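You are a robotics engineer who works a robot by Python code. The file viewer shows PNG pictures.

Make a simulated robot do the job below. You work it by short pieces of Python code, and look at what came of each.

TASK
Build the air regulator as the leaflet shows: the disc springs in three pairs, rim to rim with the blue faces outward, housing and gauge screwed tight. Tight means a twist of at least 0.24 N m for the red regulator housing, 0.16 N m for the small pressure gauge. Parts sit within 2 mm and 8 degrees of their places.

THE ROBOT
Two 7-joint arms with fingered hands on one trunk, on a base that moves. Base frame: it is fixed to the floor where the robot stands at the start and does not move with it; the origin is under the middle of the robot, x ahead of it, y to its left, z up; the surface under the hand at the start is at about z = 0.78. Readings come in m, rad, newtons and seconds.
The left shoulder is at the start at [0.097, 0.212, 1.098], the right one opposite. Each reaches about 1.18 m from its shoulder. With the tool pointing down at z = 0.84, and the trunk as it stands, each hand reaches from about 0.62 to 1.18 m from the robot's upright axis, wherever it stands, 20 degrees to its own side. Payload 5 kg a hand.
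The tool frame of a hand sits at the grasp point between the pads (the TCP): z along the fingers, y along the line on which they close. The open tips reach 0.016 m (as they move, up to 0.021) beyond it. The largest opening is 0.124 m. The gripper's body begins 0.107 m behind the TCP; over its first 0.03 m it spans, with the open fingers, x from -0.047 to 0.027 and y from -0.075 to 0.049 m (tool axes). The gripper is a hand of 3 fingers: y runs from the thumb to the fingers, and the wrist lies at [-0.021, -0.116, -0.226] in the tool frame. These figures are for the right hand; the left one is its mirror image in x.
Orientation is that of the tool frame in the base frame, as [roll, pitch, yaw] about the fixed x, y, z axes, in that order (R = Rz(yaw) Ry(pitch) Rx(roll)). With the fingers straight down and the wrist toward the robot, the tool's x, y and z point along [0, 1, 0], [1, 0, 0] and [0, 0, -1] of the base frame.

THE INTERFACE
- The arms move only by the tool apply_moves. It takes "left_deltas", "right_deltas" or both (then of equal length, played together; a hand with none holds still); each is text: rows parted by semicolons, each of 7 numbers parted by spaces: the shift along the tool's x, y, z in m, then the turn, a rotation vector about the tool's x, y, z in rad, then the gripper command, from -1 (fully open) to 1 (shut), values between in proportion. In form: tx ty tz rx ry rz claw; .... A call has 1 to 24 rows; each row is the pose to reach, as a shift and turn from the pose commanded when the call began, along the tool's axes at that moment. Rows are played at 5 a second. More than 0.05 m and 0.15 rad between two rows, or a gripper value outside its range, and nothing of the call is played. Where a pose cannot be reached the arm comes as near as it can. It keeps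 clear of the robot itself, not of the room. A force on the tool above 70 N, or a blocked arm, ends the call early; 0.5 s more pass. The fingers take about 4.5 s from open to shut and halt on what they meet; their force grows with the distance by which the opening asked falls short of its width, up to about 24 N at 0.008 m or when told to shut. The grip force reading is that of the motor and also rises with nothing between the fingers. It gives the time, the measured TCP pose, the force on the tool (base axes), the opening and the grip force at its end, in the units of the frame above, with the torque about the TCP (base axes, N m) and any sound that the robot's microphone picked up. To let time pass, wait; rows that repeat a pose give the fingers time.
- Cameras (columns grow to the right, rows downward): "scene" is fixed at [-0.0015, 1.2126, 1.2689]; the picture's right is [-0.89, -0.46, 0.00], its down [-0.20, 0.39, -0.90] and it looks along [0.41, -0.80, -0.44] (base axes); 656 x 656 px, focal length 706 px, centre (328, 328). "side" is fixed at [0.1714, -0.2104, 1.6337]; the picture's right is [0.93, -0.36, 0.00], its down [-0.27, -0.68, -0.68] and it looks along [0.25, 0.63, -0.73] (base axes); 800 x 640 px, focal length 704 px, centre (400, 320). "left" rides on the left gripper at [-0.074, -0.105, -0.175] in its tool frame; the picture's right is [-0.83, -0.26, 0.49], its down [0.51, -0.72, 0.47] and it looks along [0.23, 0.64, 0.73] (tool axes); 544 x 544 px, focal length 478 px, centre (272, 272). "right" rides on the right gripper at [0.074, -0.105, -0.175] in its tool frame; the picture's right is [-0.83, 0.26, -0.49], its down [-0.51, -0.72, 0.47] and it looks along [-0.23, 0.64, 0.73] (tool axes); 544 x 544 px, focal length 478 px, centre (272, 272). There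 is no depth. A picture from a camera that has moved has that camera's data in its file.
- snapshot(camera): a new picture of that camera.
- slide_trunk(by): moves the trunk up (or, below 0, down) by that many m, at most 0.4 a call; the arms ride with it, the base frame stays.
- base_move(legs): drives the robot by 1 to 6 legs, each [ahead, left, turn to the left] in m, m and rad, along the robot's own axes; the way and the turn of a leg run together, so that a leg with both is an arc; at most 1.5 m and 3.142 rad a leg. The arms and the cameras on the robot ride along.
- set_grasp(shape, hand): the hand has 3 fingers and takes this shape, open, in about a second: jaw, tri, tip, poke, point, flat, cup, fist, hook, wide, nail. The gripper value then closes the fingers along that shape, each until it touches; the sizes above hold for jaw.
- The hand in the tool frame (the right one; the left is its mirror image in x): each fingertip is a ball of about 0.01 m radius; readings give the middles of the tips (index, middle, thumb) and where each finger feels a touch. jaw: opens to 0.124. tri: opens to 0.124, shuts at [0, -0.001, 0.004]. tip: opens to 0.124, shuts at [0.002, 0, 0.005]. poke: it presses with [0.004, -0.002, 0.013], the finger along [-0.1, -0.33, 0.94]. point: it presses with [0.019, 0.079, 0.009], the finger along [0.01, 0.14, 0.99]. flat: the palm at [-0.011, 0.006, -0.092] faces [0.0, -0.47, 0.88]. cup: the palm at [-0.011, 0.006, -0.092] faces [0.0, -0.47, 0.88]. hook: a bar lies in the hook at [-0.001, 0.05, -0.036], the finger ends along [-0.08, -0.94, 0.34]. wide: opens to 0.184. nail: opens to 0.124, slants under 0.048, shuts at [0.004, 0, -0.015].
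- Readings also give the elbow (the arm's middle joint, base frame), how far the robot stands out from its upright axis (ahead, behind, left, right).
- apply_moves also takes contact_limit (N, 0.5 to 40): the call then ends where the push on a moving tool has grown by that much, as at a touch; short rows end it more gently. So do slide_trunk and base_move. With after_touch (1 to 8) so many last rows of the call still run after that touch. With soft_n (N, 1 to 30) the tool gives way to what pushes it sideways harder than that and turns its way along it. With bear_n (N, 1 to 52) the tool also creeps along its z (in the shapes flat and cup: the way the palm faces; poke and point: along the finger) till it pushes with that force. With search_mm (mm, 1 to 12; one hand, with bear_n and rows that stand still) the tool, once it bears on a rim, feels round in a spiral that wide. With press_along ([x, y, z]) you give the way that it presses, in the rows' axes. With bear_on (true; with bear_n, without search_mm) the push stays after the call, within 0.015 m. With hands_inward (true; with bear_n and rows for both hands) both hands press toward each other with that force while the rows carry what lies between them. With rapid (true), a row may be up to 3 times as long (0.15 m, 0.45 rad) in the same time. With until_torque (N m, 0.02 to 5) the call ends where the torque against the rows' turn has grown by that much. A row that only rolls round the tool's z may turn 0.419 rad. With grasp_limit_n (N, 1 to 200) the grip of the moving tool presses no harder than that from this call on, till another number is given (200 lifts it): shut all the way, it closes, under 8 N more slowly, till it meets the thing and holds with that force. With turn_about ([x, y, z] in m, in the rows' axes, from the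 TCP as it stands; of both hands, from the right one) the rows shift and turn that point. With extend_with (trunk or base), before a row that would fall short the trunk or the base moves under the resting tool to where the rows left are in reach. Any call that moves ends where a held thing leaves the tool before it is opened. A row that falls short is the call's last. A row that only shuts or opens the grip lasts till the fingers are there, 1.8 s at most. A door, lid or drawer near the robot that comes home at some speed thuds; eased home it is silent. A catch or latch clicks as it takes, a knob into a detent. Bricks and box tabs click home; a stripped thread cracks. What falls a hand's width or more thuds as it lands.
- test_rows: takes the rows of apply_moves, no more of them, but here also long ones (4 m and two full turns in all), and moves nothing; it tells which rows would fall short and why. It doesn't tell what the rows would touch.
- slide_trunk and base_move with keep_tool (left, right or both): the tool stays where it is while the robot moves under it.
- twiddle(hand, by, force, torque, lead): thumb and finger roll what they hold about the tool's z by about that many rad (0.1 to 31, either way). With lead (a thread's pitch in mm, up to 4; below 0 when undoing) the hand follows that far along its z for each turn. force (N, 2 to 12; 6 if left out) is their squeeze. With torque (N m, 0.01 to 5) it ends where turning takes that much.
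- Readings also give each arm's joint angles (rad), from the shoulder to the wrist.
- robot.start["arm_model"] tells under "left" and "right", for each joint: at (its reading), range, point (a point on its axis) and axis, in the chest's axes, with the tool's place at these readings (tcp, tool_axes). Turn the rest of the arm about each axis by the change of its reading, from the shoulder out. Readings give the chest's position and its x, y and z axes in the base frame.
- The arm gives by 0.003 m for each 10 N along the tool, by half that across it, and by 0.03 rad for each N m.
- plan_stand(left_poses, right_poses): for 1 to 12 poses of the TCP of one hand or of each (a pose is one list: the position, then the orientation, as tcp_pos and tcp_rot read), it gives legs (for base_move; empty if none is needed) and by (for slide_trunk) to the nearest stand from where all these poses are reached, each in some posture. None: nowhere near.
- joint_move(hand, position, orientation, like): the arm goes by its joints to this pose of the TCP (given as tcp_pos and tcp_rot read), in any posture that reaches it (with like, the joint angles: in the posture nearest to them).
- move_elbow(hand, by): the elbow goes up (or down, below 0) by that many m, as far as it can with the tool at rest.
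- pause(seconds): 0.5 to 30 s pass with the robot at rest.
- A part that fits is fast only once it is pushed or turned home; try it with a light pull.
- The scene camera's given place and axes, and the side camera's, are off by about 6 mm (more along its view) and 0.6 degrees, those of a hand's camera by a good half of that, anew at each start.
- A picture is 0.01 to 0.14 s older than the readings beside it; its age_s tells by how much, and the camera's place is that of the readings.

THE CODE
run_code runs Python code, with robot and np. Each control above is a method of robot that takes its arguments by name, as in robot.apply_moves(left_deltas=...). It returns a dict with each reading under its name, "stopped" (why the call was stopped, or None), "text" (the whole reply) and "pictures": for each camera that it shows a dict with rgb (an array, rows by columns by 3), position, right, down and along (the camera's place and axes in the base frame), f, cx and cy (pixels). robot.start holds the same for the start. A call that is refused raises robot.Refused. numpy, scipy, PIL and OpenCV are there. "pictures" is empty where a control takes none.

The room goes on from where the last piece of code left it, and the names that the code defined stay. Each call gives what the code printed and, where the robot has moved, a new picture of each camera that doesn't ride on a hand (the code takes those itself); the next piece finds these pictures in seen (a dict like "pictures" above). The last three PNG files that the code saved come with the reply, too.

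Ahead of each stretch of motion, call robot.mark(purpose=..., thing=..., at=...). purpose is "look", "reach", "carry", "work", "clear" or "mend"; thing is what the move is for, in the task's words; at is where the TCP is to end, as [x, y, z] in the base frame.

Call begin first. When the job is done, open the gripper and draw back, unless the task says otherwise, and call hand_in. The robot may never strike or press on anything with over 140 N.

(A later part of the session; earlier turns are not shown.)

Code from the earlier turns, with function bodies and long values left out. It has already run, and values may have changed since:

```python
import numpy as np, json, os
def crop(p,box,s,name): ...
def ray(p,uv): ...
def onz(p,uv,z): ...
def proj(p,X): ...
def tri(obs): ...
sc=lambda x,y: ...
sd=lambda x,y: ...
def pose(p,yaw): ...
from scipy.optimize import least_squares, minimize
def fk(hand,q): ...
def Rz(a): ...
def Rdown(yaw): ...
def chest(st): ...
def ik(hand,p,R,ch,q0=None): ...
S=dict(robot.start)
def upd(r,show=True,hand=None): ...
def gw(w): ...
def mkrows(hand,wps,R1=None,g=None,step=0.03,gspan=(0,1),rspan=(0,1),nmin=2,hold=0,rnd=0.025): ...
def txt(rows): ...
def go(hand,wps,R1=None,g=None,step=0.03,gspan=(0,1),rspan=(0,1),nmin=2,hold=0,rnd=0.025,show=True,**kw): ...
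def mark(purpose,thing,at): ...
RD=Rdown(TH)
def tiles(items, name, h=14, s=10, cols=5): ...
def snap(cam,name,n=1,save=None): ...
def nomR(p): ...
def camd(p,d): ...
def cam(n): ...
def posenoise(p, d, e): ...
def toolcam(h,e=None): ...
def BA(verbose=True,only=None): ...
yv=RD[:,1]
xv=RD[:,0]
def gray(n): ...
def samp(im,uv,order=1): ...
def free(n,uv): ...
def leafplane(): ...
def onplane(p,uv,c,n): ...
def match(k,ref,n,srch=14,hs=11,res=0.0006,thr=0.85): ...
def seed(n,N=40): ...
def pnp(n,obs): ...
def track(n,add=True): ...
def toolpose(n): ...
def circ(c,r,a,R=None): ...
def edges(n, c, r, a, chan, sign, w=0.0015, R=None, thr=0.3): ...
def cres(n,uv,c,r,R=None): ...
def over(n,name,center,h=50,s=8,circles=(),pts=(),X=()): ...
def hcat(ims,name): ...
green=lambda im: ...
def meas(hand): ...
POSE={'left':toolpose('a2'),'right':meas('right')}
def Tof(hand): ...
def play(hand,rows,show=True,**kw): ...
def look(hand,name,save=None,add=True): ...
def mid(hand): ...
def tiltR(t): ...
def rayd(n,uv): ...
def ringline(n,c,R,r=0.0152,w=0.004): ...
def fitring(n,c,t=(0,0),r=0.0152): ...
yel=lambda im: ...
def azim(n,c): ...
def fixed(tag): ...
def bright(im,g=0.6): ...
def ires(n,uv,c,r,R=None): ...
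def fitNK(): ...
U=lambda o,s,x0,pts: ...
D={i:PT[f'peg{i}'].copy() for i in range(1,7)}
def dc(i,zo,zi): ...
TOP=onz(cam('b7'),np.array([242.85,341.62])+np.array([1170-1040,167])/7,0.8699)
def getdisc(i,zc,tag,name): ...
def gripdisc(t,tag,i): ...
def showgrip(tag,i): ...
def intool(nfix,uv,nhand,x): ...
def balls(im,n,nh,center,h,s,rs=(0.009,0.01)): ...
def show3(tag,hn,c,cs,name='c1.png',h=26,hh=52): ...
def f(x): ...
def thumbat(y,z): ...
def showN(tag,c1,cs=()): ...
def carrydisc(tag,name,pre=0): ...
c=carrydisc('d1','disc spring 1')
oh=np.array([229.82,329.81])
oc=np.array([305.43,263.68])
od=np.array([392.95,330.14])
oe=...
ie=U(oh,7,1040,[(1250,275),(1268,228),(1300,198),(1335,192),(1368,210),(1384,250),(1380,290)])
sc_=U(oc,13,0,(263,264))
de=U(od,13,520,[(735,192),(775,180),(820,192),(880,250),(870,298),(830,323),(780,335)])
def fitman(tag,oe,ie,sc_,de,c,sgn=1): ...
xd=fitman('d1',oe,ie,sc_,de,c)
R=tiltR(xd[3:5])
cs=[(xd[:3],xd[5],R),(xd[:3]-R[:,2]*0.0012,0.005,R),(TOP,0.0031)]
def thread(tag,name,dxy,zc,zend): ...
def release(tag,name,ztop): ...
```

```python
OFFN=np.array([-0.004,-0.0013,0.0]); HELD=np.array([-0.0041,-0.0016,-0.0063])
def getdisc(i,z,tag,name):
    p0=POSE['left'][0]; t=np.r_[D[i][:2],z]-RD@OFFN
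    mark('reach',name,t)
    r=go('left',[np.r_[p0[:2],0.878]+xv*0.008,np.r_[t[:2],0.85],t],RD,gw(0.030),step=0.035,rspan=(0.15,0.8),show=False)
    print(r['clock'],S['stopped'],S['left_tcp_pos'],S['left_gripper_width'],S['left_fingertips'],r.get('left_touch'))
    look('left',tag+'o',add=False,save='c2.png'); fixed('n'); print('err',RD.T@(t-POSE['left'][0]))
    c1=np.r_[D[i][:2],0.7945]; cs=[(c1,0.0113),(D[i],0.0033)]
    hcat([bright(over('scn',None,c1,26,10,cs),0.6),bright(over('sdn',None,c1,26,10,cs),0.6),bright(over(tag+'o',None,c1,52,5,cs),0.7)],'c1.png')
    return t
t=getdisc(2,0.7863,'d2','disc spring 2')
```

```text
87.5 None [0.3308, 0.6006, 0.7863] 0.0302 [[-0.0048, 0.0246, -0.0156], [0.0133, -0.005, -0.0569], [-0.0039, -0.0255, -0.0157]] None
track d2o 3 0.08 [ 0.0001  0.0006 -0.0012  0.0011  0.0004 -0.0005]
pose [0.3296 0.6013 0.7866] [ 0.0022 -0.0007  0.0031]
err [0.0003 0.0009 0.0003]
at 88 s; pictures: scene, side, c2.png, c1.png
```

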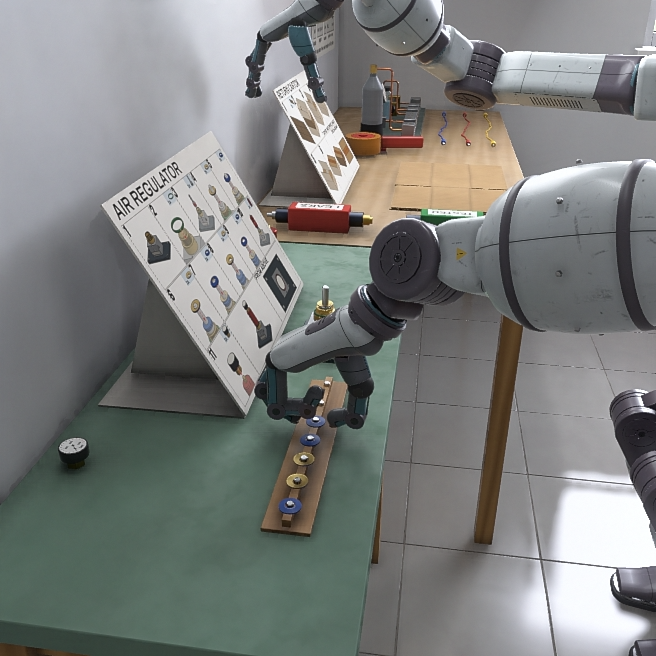

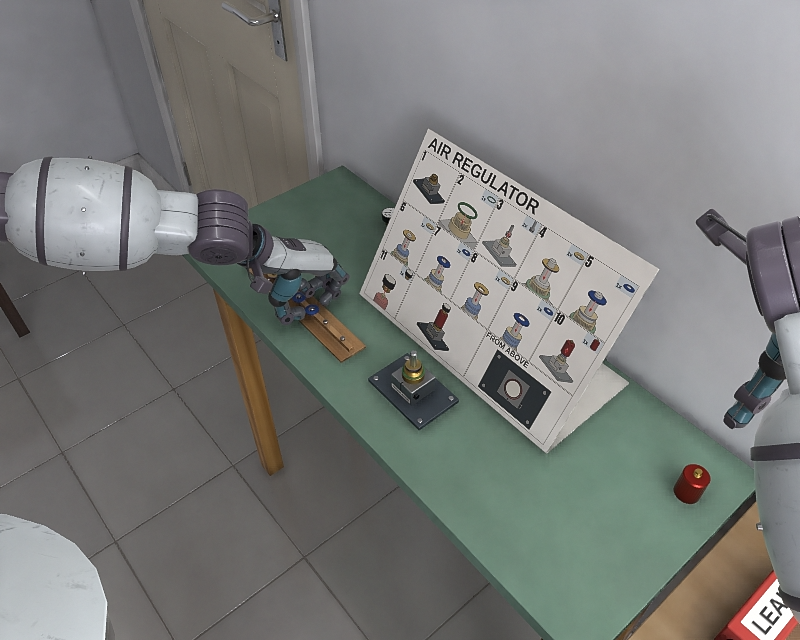

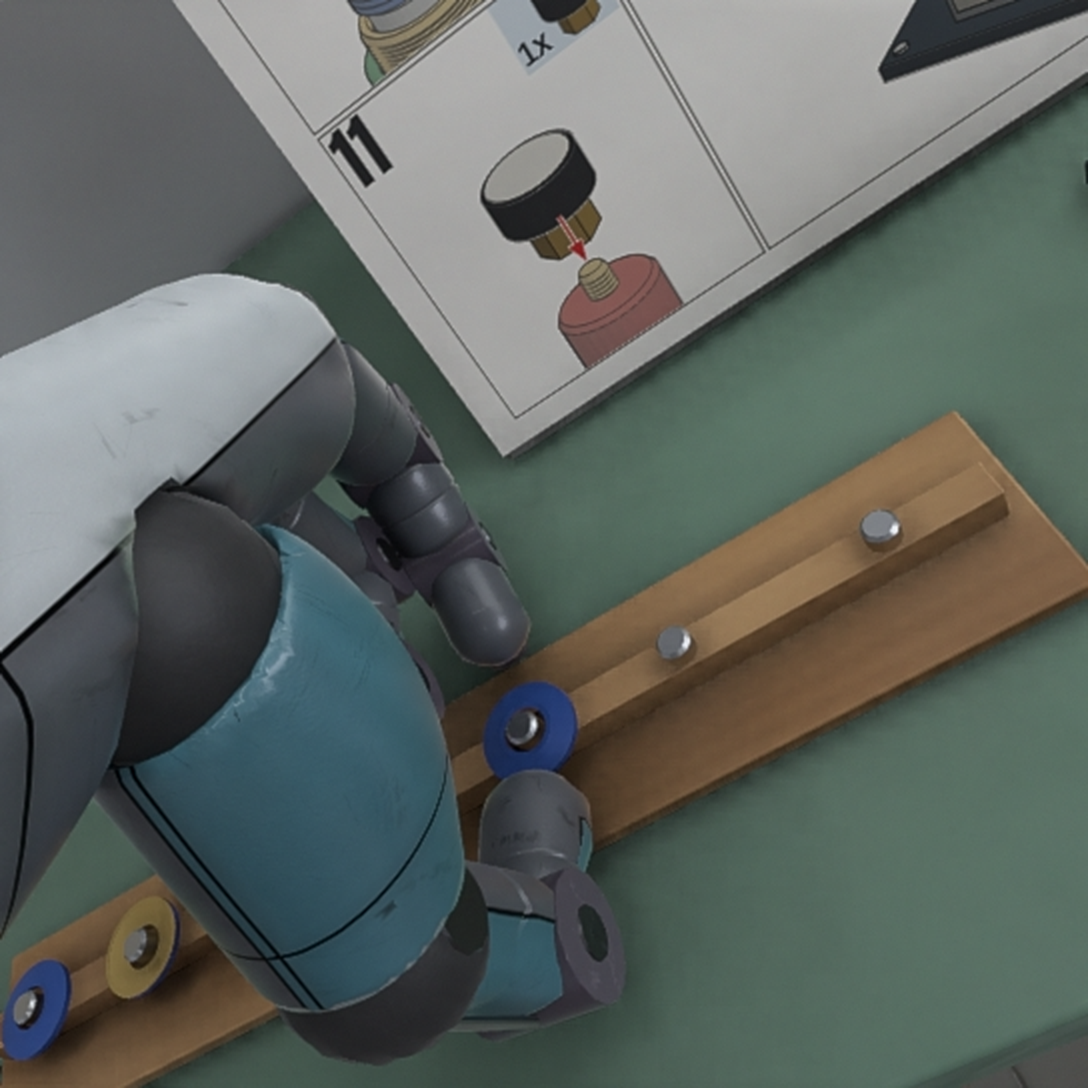

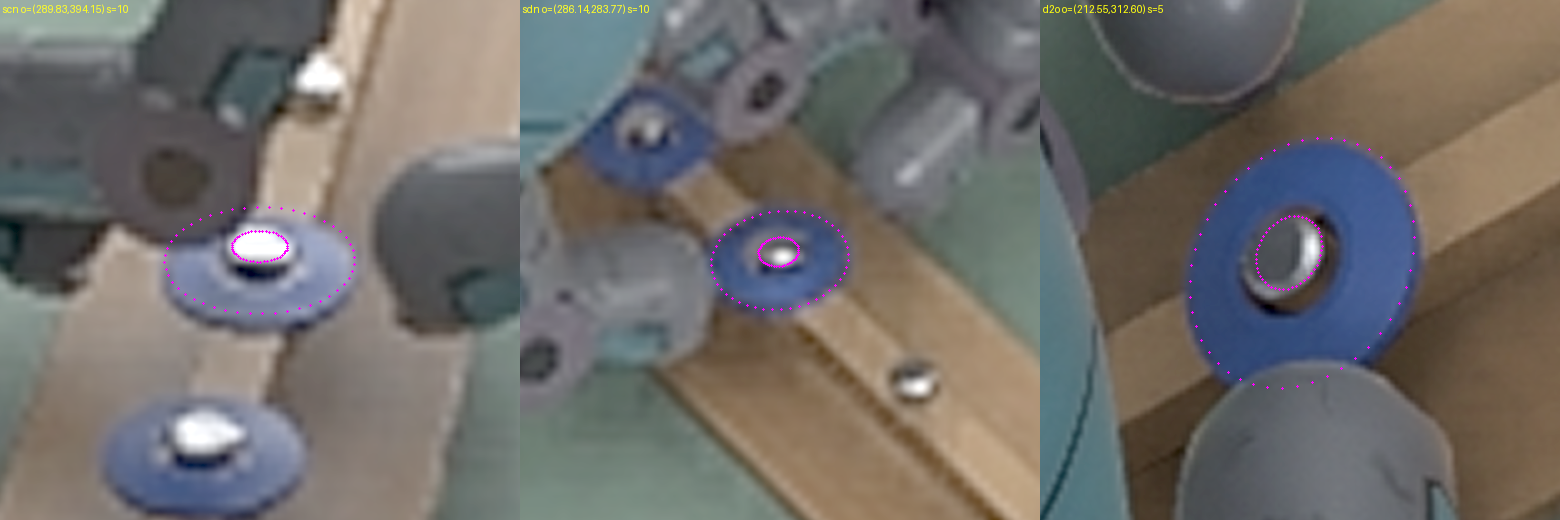

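```python
def gripN(i,tag,d):
    r=play('left',[[d[0],d[1],d[2],0,0,0,gw(0.027)],[d[0],d[1],d[2],0,0,0,1]],grasp_limit_n=4)
    showN(tag+'g',np.r_[D[i][:2],0.7945])
gripN(2,'d2',(0.0008,0.0007,0.0008))
```

```text
clock: 89.2
left_tcp_pos: [0.331, 0.602, 0.7882]
left_tcp_rot: [-3.139, 0.001, 1.888]
left_ft_force: [0.3, -0.2, 3.5]
left_moment: [-0.04, -0.01, 0.02]
left_gripper_width: 0.0122
left_gripper_force: 4.1
left_shape: nail
left_fingertips: [[-0.0048, 0.0154, -0.0146], [0.0134, -0.0033, -0.0631], [-0.0033, -0.0201, -0.0161]]
left_touch: [[-0.004, 0.0086, -0.0064], -, [-0.0054, -0.0146, -0.0071]]
left_joint angles: [-0.284, 1.765, 0.632, 1.915, 1.166, -0.721, 0.714]
left_elbow: [-0.2041, 0.617, 1.1443]
left joints allow a turn about the tool's z of: [3.316, -2.443]
pred [0.3301 0.6023 0.7858] stopped None
track d2g 3 0.03 [-0.0005 -0.0003 -0.0004  0.0013  0.0005  0.0007]
pose [0.3299 0.6021 0.7882] [ 0.0014 -0.0002  0.0024]
at 89 s; pictures: scene, side, c1.png
```

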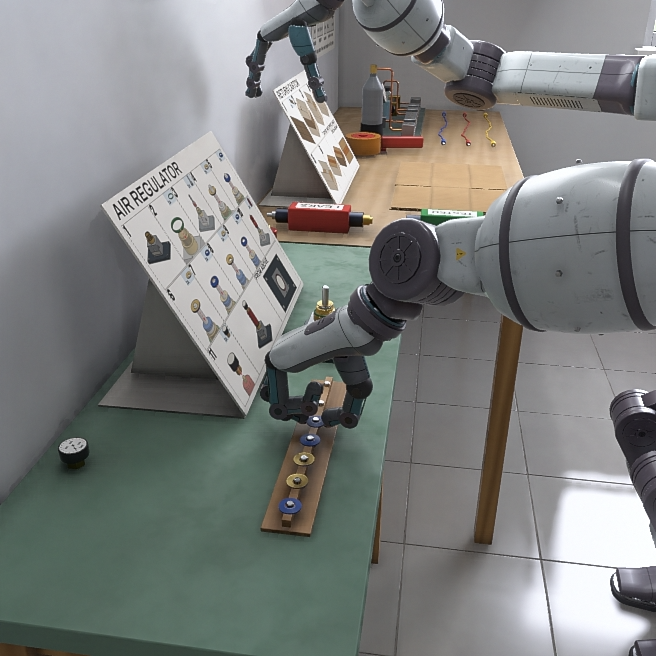

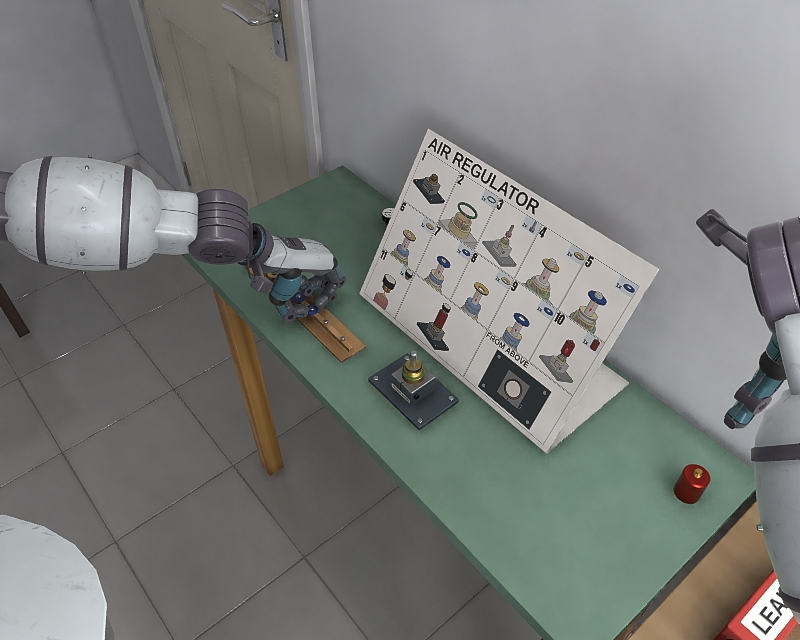

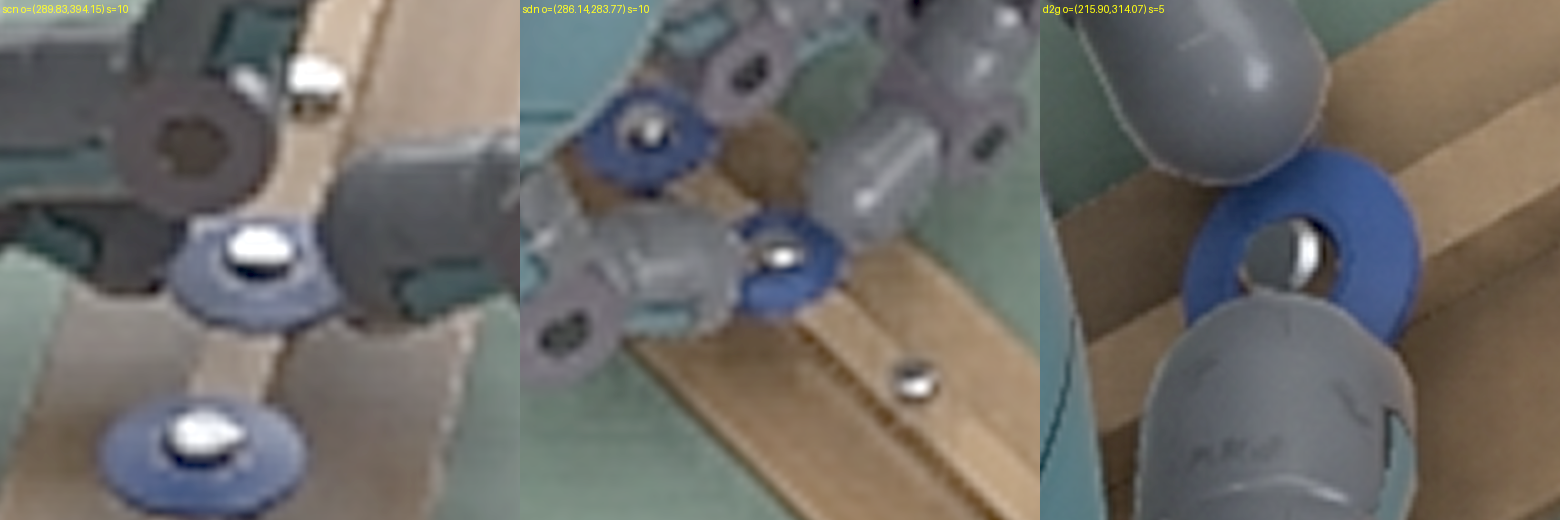

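```python
def carrydisc(tag,name,zcmd,pre=(0.0015,0.0035,0.006)):
    POSE['left'][0][2]=zcmd
    p0,R0=POSE['left']; t=TOP+[0,0,0.0055]-RD@HELD
    mark('carry',name,t-[0,0,0.018])
    sh=np.array([0,0.0004,-pre[-1]]); POSE['left']=(p0+R0@sh,R0)
    rows=mkrows('left',[np.r_[p0[:2],0.875],t+[0,0,0.02],t],RD,None,step=0.028,rspan=(0.15,0.85)); POSE['left']=(p0,R0)
    rows=[np.array([0,0.0004,-z,0,0,0,1]) for z in pre]+[q+np.r_[sh,0,0,0,0] for q in rows]
    r=play('left',rows)
    look('left',tag+'p',add=False); fixed(tag)
    p,R=POSE['left']; c=p+R@HELD; cs=[(c,0.0113),(TOP,0.0031)]; print(RD.T@(c-TOP))
    hcat([bright(over('sc'+tag,None,c,20,13,cs),0.8),bright(over('sd'+tag,None,c,20,13,cs)),bright(over(tag+'p',None,c,26,10,cs),0.7)],'c1.png')
    return c
c=carrydisc('d2','disc spring 2',0.7858,pre=(0.003,0.005,0.008))
```

```text
clock: 93.4
left_tcp_pos: [0.4288, 0.3948, 0.87]
left_tcp_rot: [-3.137, 0.001, 1.888]
left_ft_force: [-0.5, 0.8, -0.6]
left_moment: [-0.02, -0.01, 0.02]
left_gripper_width: 0.0115
left_gripper_force: 4.3
left_shape: nail
left_fingertips: [[-0.0048, 0.0154, -0.0146], [0.0128, -0.0031, -0.0673], [-0.0033, -0.0201, -0.0161]]
left_touch: [[-0.0031, 0.0082, -0.0065], -, [-0.0056, -0.0137, -0.0077]]
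left_joint angles: [-0.328, 2.149, 0.794, 2.077, 1.101, -0.901, 1.25]
left_elbow: [-0.0518, 0.585, 1.2449]
left joints allow a turn about the tool's z of: [3.84, -2.094]
pred [0.4266 0.3951 0.8691] stopped None
track d2p 29 0.05 [-0.0001 -0.0004 -0.0002 -0.0003  0.0005  0.0001]
pose [0.4278 0.3957 0.8691] [0.0025 0.0008 0.0026]
[ 0.0002  0.0013 -0.0055]
at 93 s; pictures: scene, side, c1.png
```

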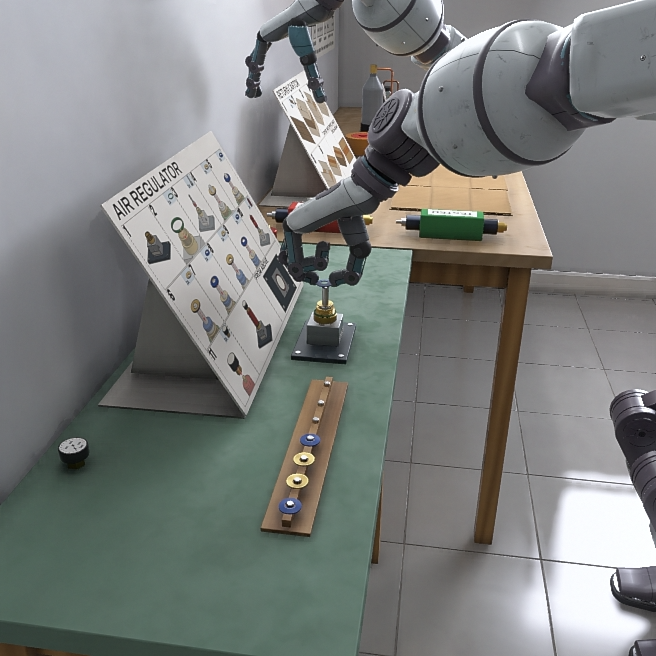

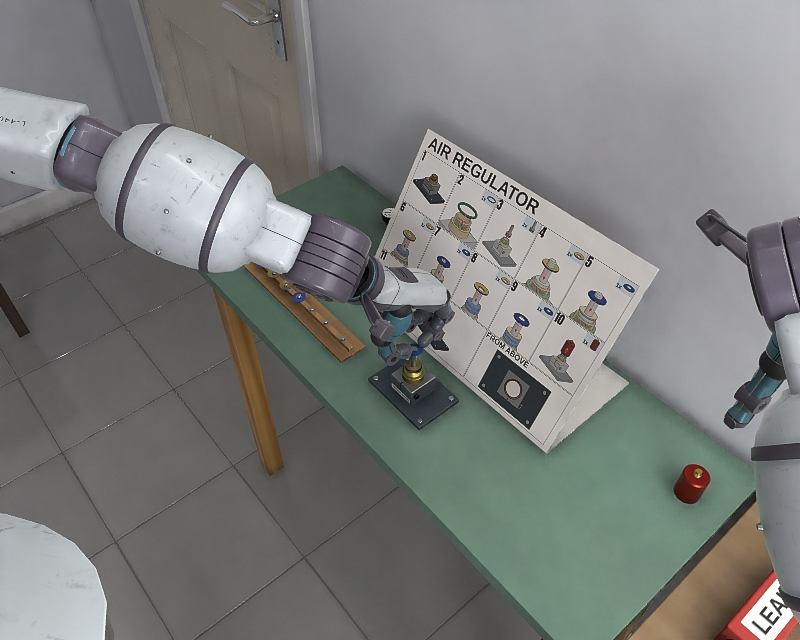

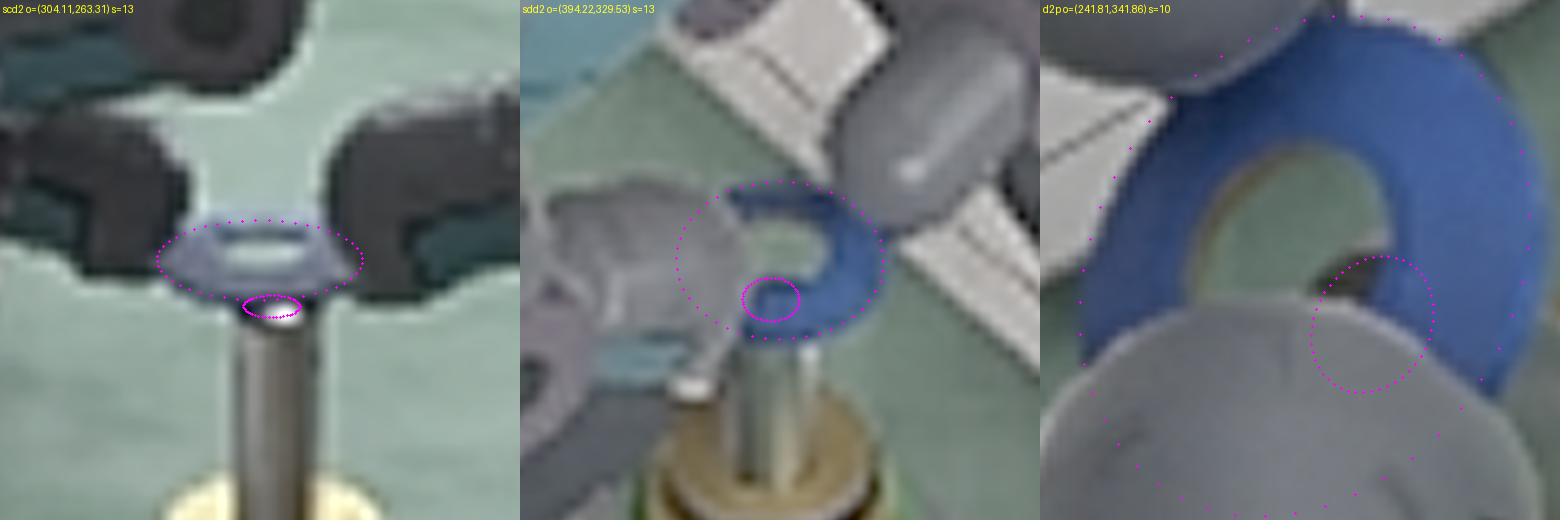

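```python
def place(tag,name,dxy,zc,zend,ztop):
    thread(tag,name,dxy,zc,zend); os.replace('c1.png','c2.png')
    ok=(not S['stopped']) and 0.0095<S['left_gripper_width']<0.0135 and S['left_ft_force'][2]<1.8
    print('ok',ok)
    if ok: release(tag,name,ztop)
place('d2','disc spring 2',(-0.0001,-0.0013),c[2],0.856,0.8448)
```

```text
clock: 95.5
left_tcp_pos: [0.4281, 0.3956, 0.8508]
left_tcp_rot: [-3.139, 0.001, 1.888]
left_ft_force: [0.0, 0.2, 0.4]
left_moment: [0.0, -0.01, 0.03]
left_gripper_width: 0.0115
left_gripper_force: 4.2
left_shape: nail
left_fingertips: [[-0.0048, 0.0154, -0.0146], [0.0128, -0.0031, -0.0673], [-0.0033, -0.0201, -0.0161]]
left_touch: [[-0.0028, 0.008, -0.0063], -, [-0.0053, -0.0139, -0.0075]]
left_joint angles: [-0.358, 2.15, 0.784, 2.079, 1.056, -0.885, 1.281]
left_elbow: [-0.0498, 0.5852, 1.2371]
left joints allow a turn about the tool's z of: [3.84, -2.094]
pred [0.4266 0.3952 0.8497] stopped None
track d2t 30 0.05 [-0.0001  0.0004 -0.0003 -0.0006  0.0011 -0.0019]
pose [0.4262 0.3955 0.8497] [0.0024 0.0002 0.0024]
ok True
96.8 0.0306 [[-0.0037, 0.0251, -0.0144], [0.0132, -0.0039, -0.0578], [-0.0028, -0.0263, -0.0163]] None []
track d2r 29 0.05 [-0.0001  0.0004 -0.0004 -0.0007  0.0011 -0.002 ]
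pose [0.4262 0.3956 0.8497] [ 0.002  -0.      0.0021]
at 97 s; pictures: scene, side, c2.png, c1.png
```

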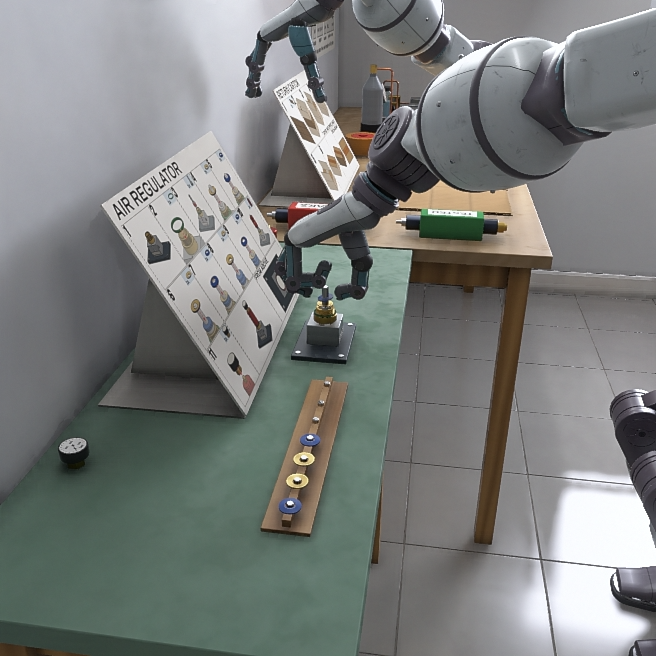

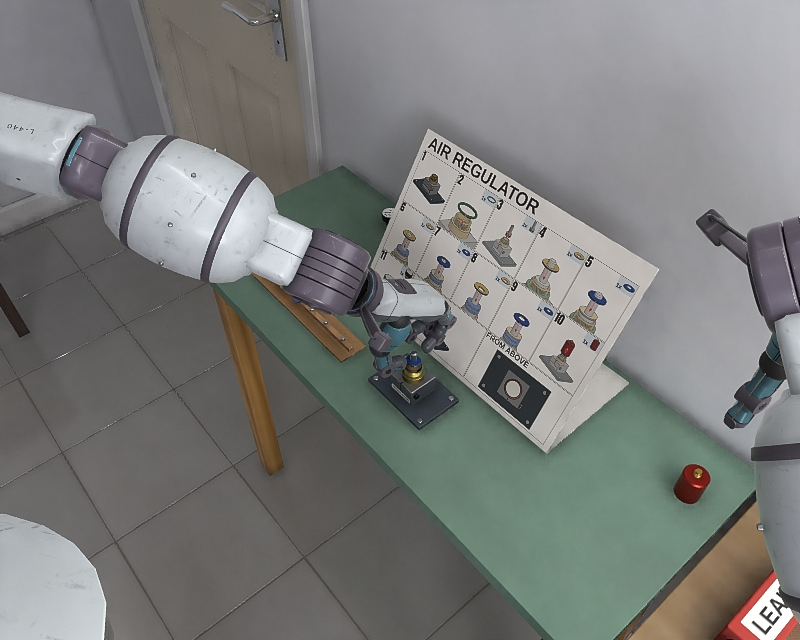

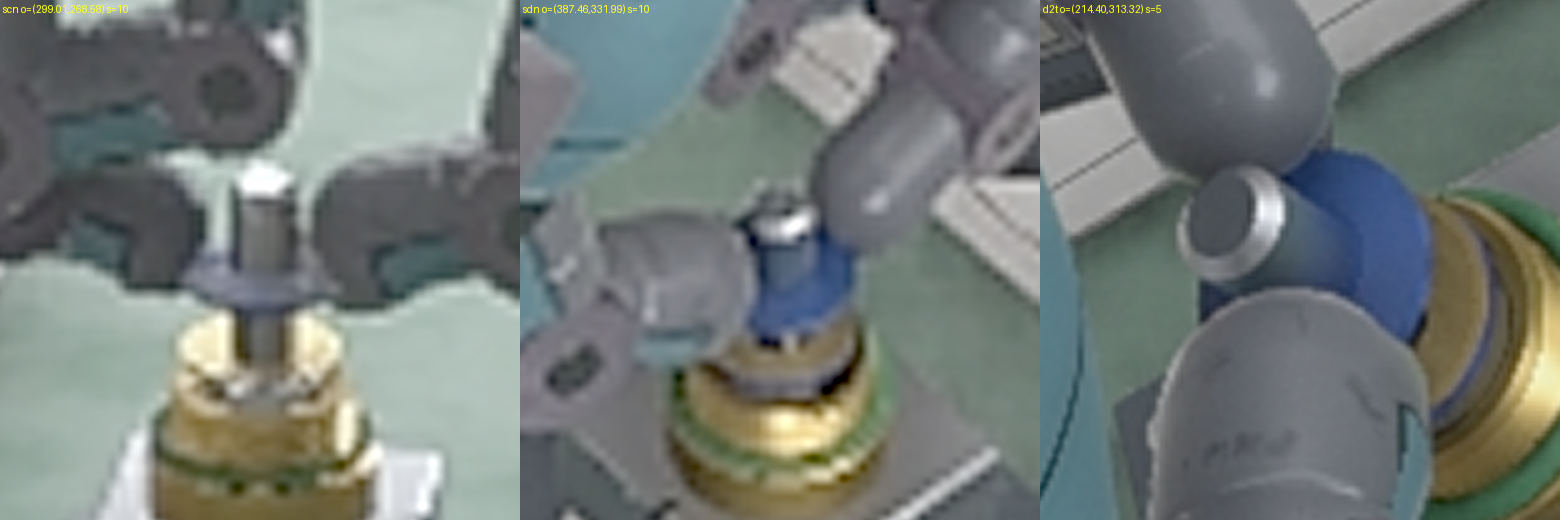

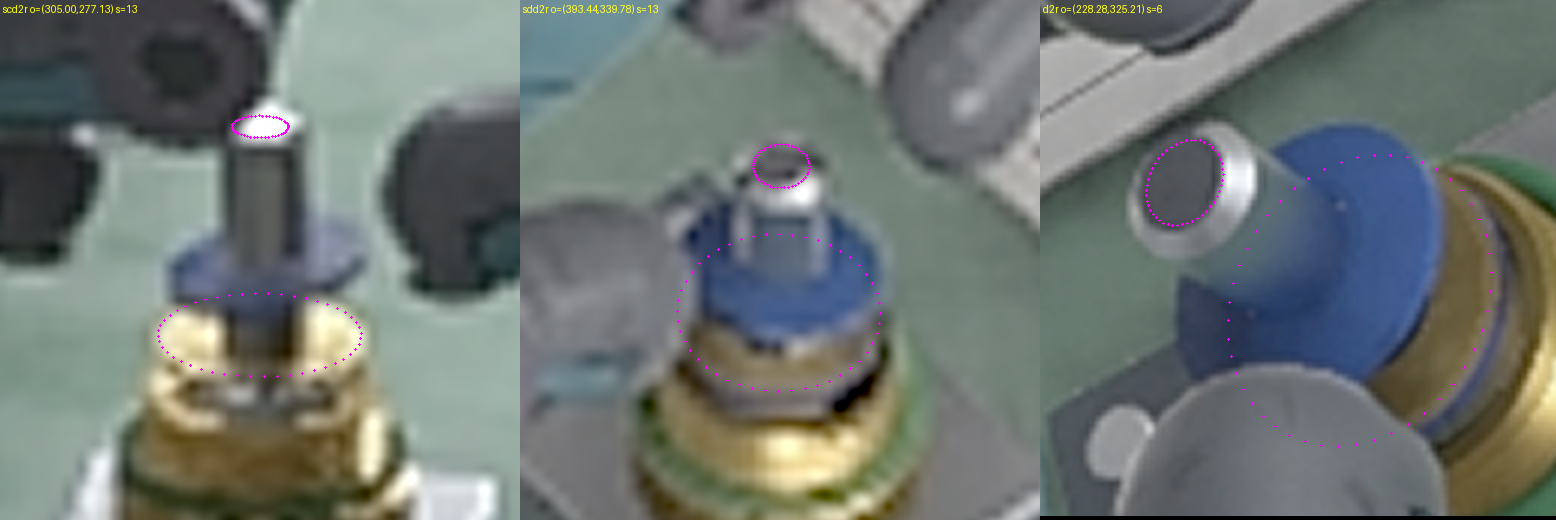

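```python
r=upd(robot.pause(seconds=0.5),False)
def showstack(tag,ztop):
    look('left',tag+'r',add=False); fixed(tag+'r'); c1=TOP-[0,0,0.016]; cs=[(TOP,0.0031),(np.r_[TOP[:2],ztop],0.0113)]
    hcat([bright(over('sc'+tag+'r',None,c1,20,13,cs),0.8),bright(over('sd'+tag+'r',None,c1,20,13,cs),0.6),bright(over(tag+'r',None,c1,43,6,cs),0.7)],'c1.png')
showstack('d2',0.8448)
```

```text
track d2r 29 0.04 [-0.0001  0.0004 -0.0004 -0.0006  0.0012 -0.002 ]
pose [0.4262 0.3957 0.8497] [ 0.002  -0.0001  0.0022]
at 97 s; pictures: scene, side, c1.png
```

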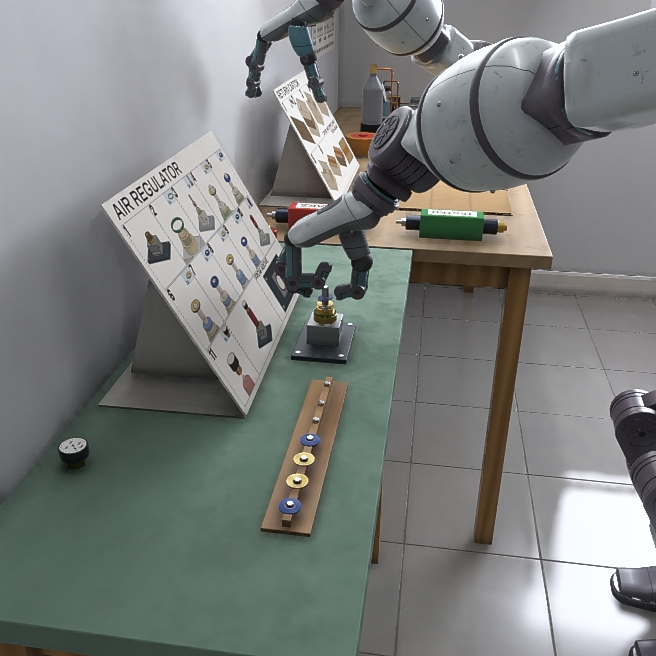

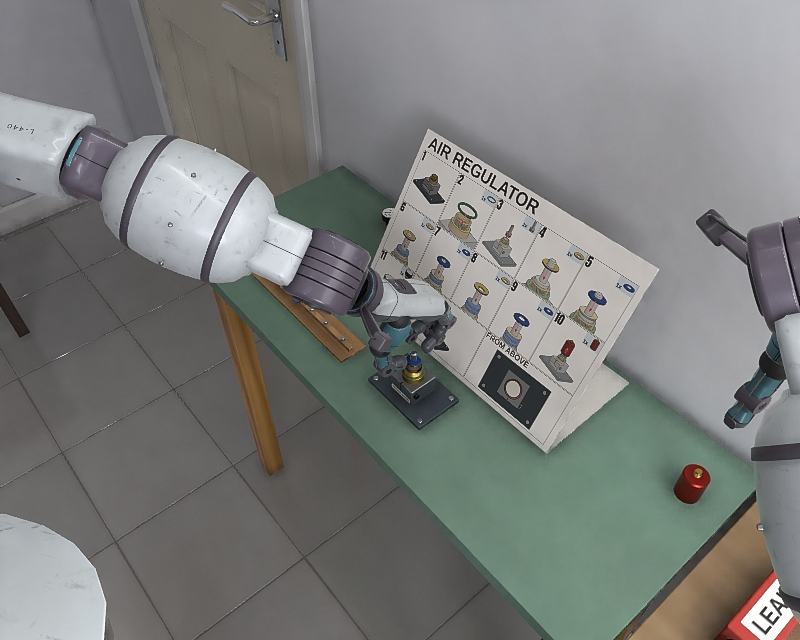

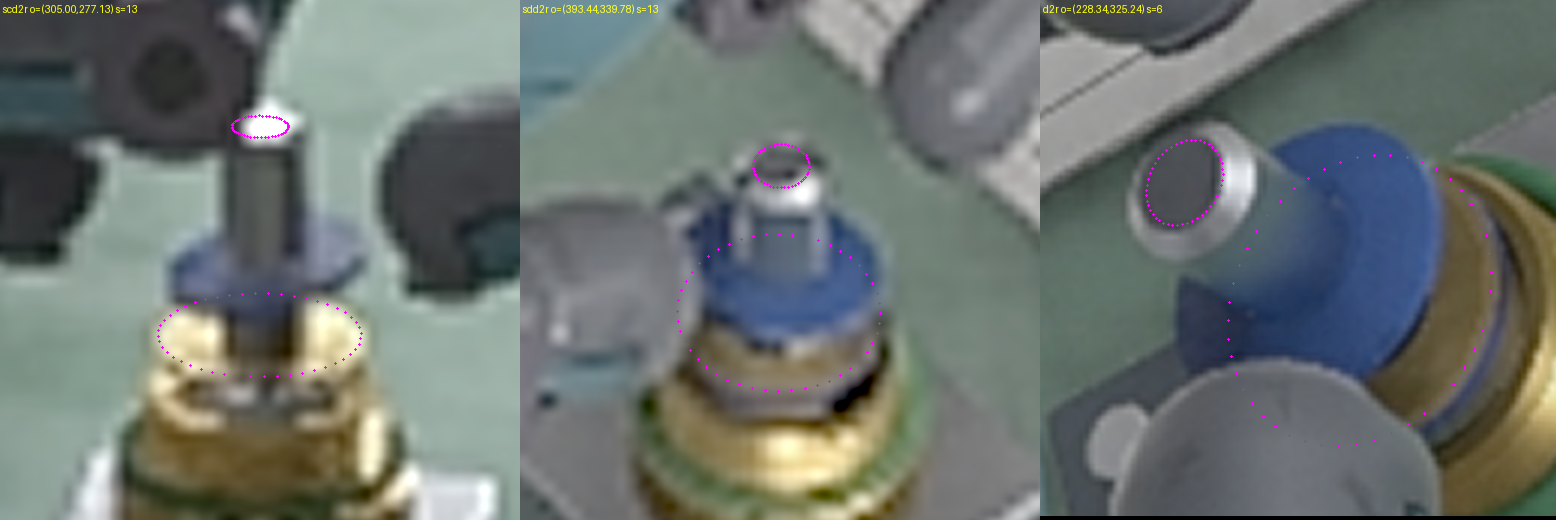

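```python
oe=U(np.array([228.34,325.24]),6,1040,[(1275,150),(1310,130),(1350,125),(1182,278),(1176,325),(1188,365)])
ne=U(np.array([228.34,325.24]),6,1040,[(1400,138),(1432,175),(1445,230),(1432,295),(1400,350),(1368,380)])
se=U(np.array([305.0,277.13]),13,0,[(167,275),(185,250),(215,234),(320,215),(352,225),(367,250),(345,280),(310,298),(190,301)])-[0.3,0]
de=U(np.array([393.44,339.78]),13,520,[(686,235),(715,203),(850,220),(880,270),(868,315),(825,342),(780,344),(725,320)])
def f(x):
    R=tiltR(x[3:5]); a=R[:,2]; b=x[:3]
    return np.r_[ires('d2r',oe,b+a*0.0006,0.0113,R),ires('d2r',ne,b-a*0.0006,0.0113,R),ires('scd2r',se,b,0.0113,R),ires('sdd2r',de,b,0.0113,R)]
s=least_squares(f,np.r_[TOP[:2],0.853,0.2*xv[:2]],x_scale=[.001]*3+[.05]*2); x=s.x; R=tiltR(x[3:5]); print(s.fun.round(1))
print(x[:3],RD.T@(x[:3]-TOP),'normal',RD.T@R[:,2],np.degrees(np.arccos(R[2,2])))
cs=[(x[:3],0.0113,R)]; c1=x[:3]
hcat([bright(over('scd2r',None,c1,20,13,cs),0.8),bright(over('sdd2r',None,c1,20,13,cs),0.6),bright(over('d2r',None,c1,43,6,cs),0.7)],'c1.png')
```

```text
[ 0.5 -0.   0.2  0.2 -0.3 -0.3 -0.6  0.1  0.2  0.  -0.2 -0.1 -0.3 -0.3 -0.2 -0.4 -0.1  0.4 -0.  -0.2 -0.2  0.2 -0.4 -0.4 -0.1 -0.3 -0.5 -0.4  0.3]
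[0.4258 0.39   0.8535] [-0.0005 -0.0008  0.0164] normal [ 0.0229  0.16   -0.9869] 9.29926932083289
at 97 s; pictures: c1.png
```

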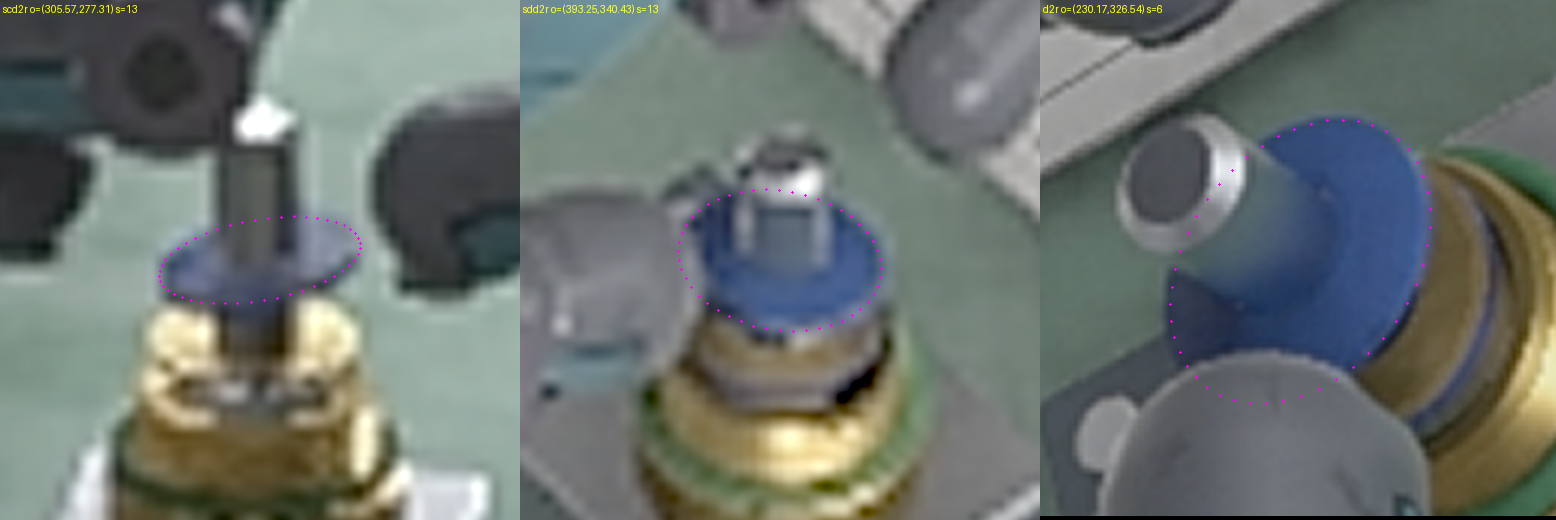

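```python
p0=POSE['left'][0]; t=np.r_[p0[:2],0.8448]
mark('mend','disc spring 2',np.r_[p0[:2],0.84])
dz=p0[2]-t[2]
r=play('left',[[0,0,dz/2,0,0,0,gw(0.03)],[0,0,dz,0,0,0,gw(0.027)],[0,0,dz,0,0,0,1]],grasp_limit_n=3)
showstack('d2',0.8448)
```

```text
clock: 99.6
left_tcp_pos: [0.4274, 0.3966, 0.8454]
left_tcp_rot: [-3.139, 0.001, 1.888]
left_ft_force: [-0.2, -0.5, -0.9]
left_moment: [0.01, 0.01, -0.02]
left_gripper_width: 0.0047
left_gripper_force: 3.1
left_shape: nail
left_fingertips: [[-0.0062, 0.0097, -0.0147], [0.0134, -0.0038, -0.0622], [-0.0032, -0.0161, -0.0159]]
left_touch: [[-0.0048, 0.0023, -0.0135], -, [-0.004, -0.0069, -0.0159]]
left_joint angles: [-0.37, 2.149, 0.789, 2.079, 1.044, -0.885, 1.286]
left_elbow: [-0.0486, 0.586, 1.2317]
left joints allow a turn about the tool's z of: [3.84, -2.094]
pred [0.4262 0.3956 0.8448] stopped None
track d2r 31 0.05 [-0.001   0.0002 -0.0007 -0.0001 -0.0008 -0.0014]
pose [0.4262 0.3957 0.8444] [ 0.0021 -0.0001  0.0023]
at 100 s; pictures: scene, side, c1.png
```

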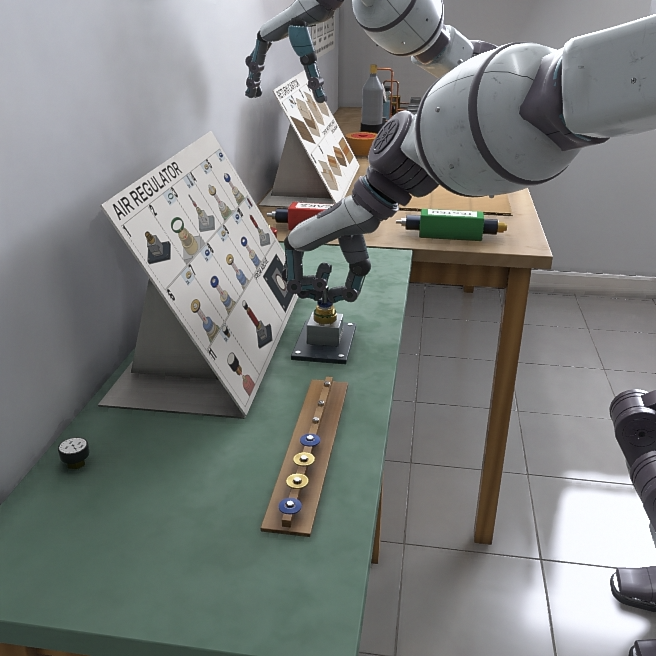

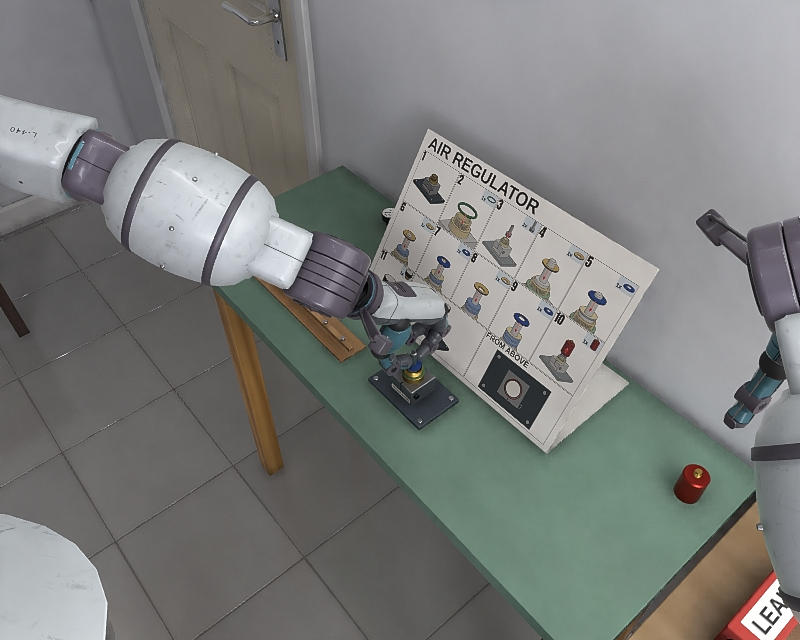

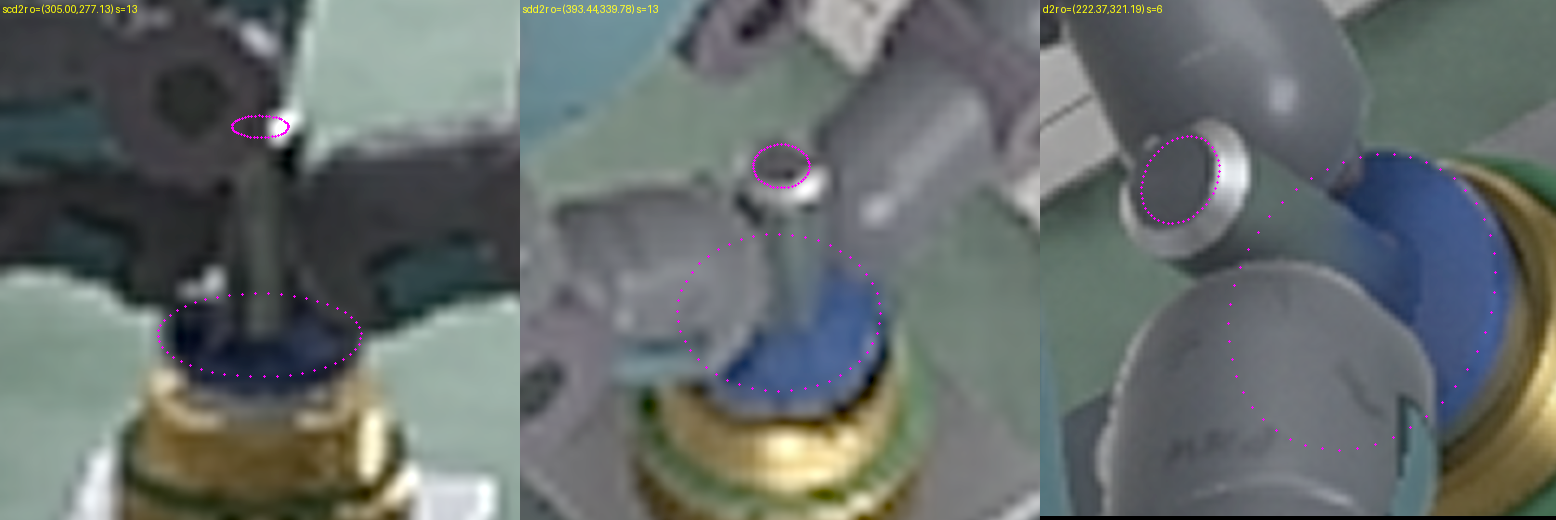

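```python
release('d2','disc spring 2',0.8448); os.replace('c1.png','c3.png')
assert S['left_gripper_width']>0.025
t=getdisc(4,0.7873,'d3','disc spring 3')
```

```text
101.1 0.0295 [[-0.0038, 0.0251, -0.0145], [0.0129, -0.0056, -0.0572], [-0.0033, -0.0257, -0.0163]] None []
track d2r 31 0.04 [-0.001   0.0002 -0.0008 -0.0002 -0.0008 -0.0013]
pose [0.4262 0.3957 0.8445] [ 0.0024 -0.0001  0.0022]
104.6 None [0.3071, 0.6737, 0.7884] 0.0296 [[-0.0038, 0.0251, -0.0145], [0.0129, -0.0056, -0.0572], [-0.0033, -0.0257, -0.0163]] None
track d3o few 1
pose [0.3065 0.674  0.7876] [ 0.0008 -0.     -0.0018]
err [ 0.0002 -0.0002  0.0003]
at 105 s; pictures: scene, side, c3.png, c2.png, c1.png
```

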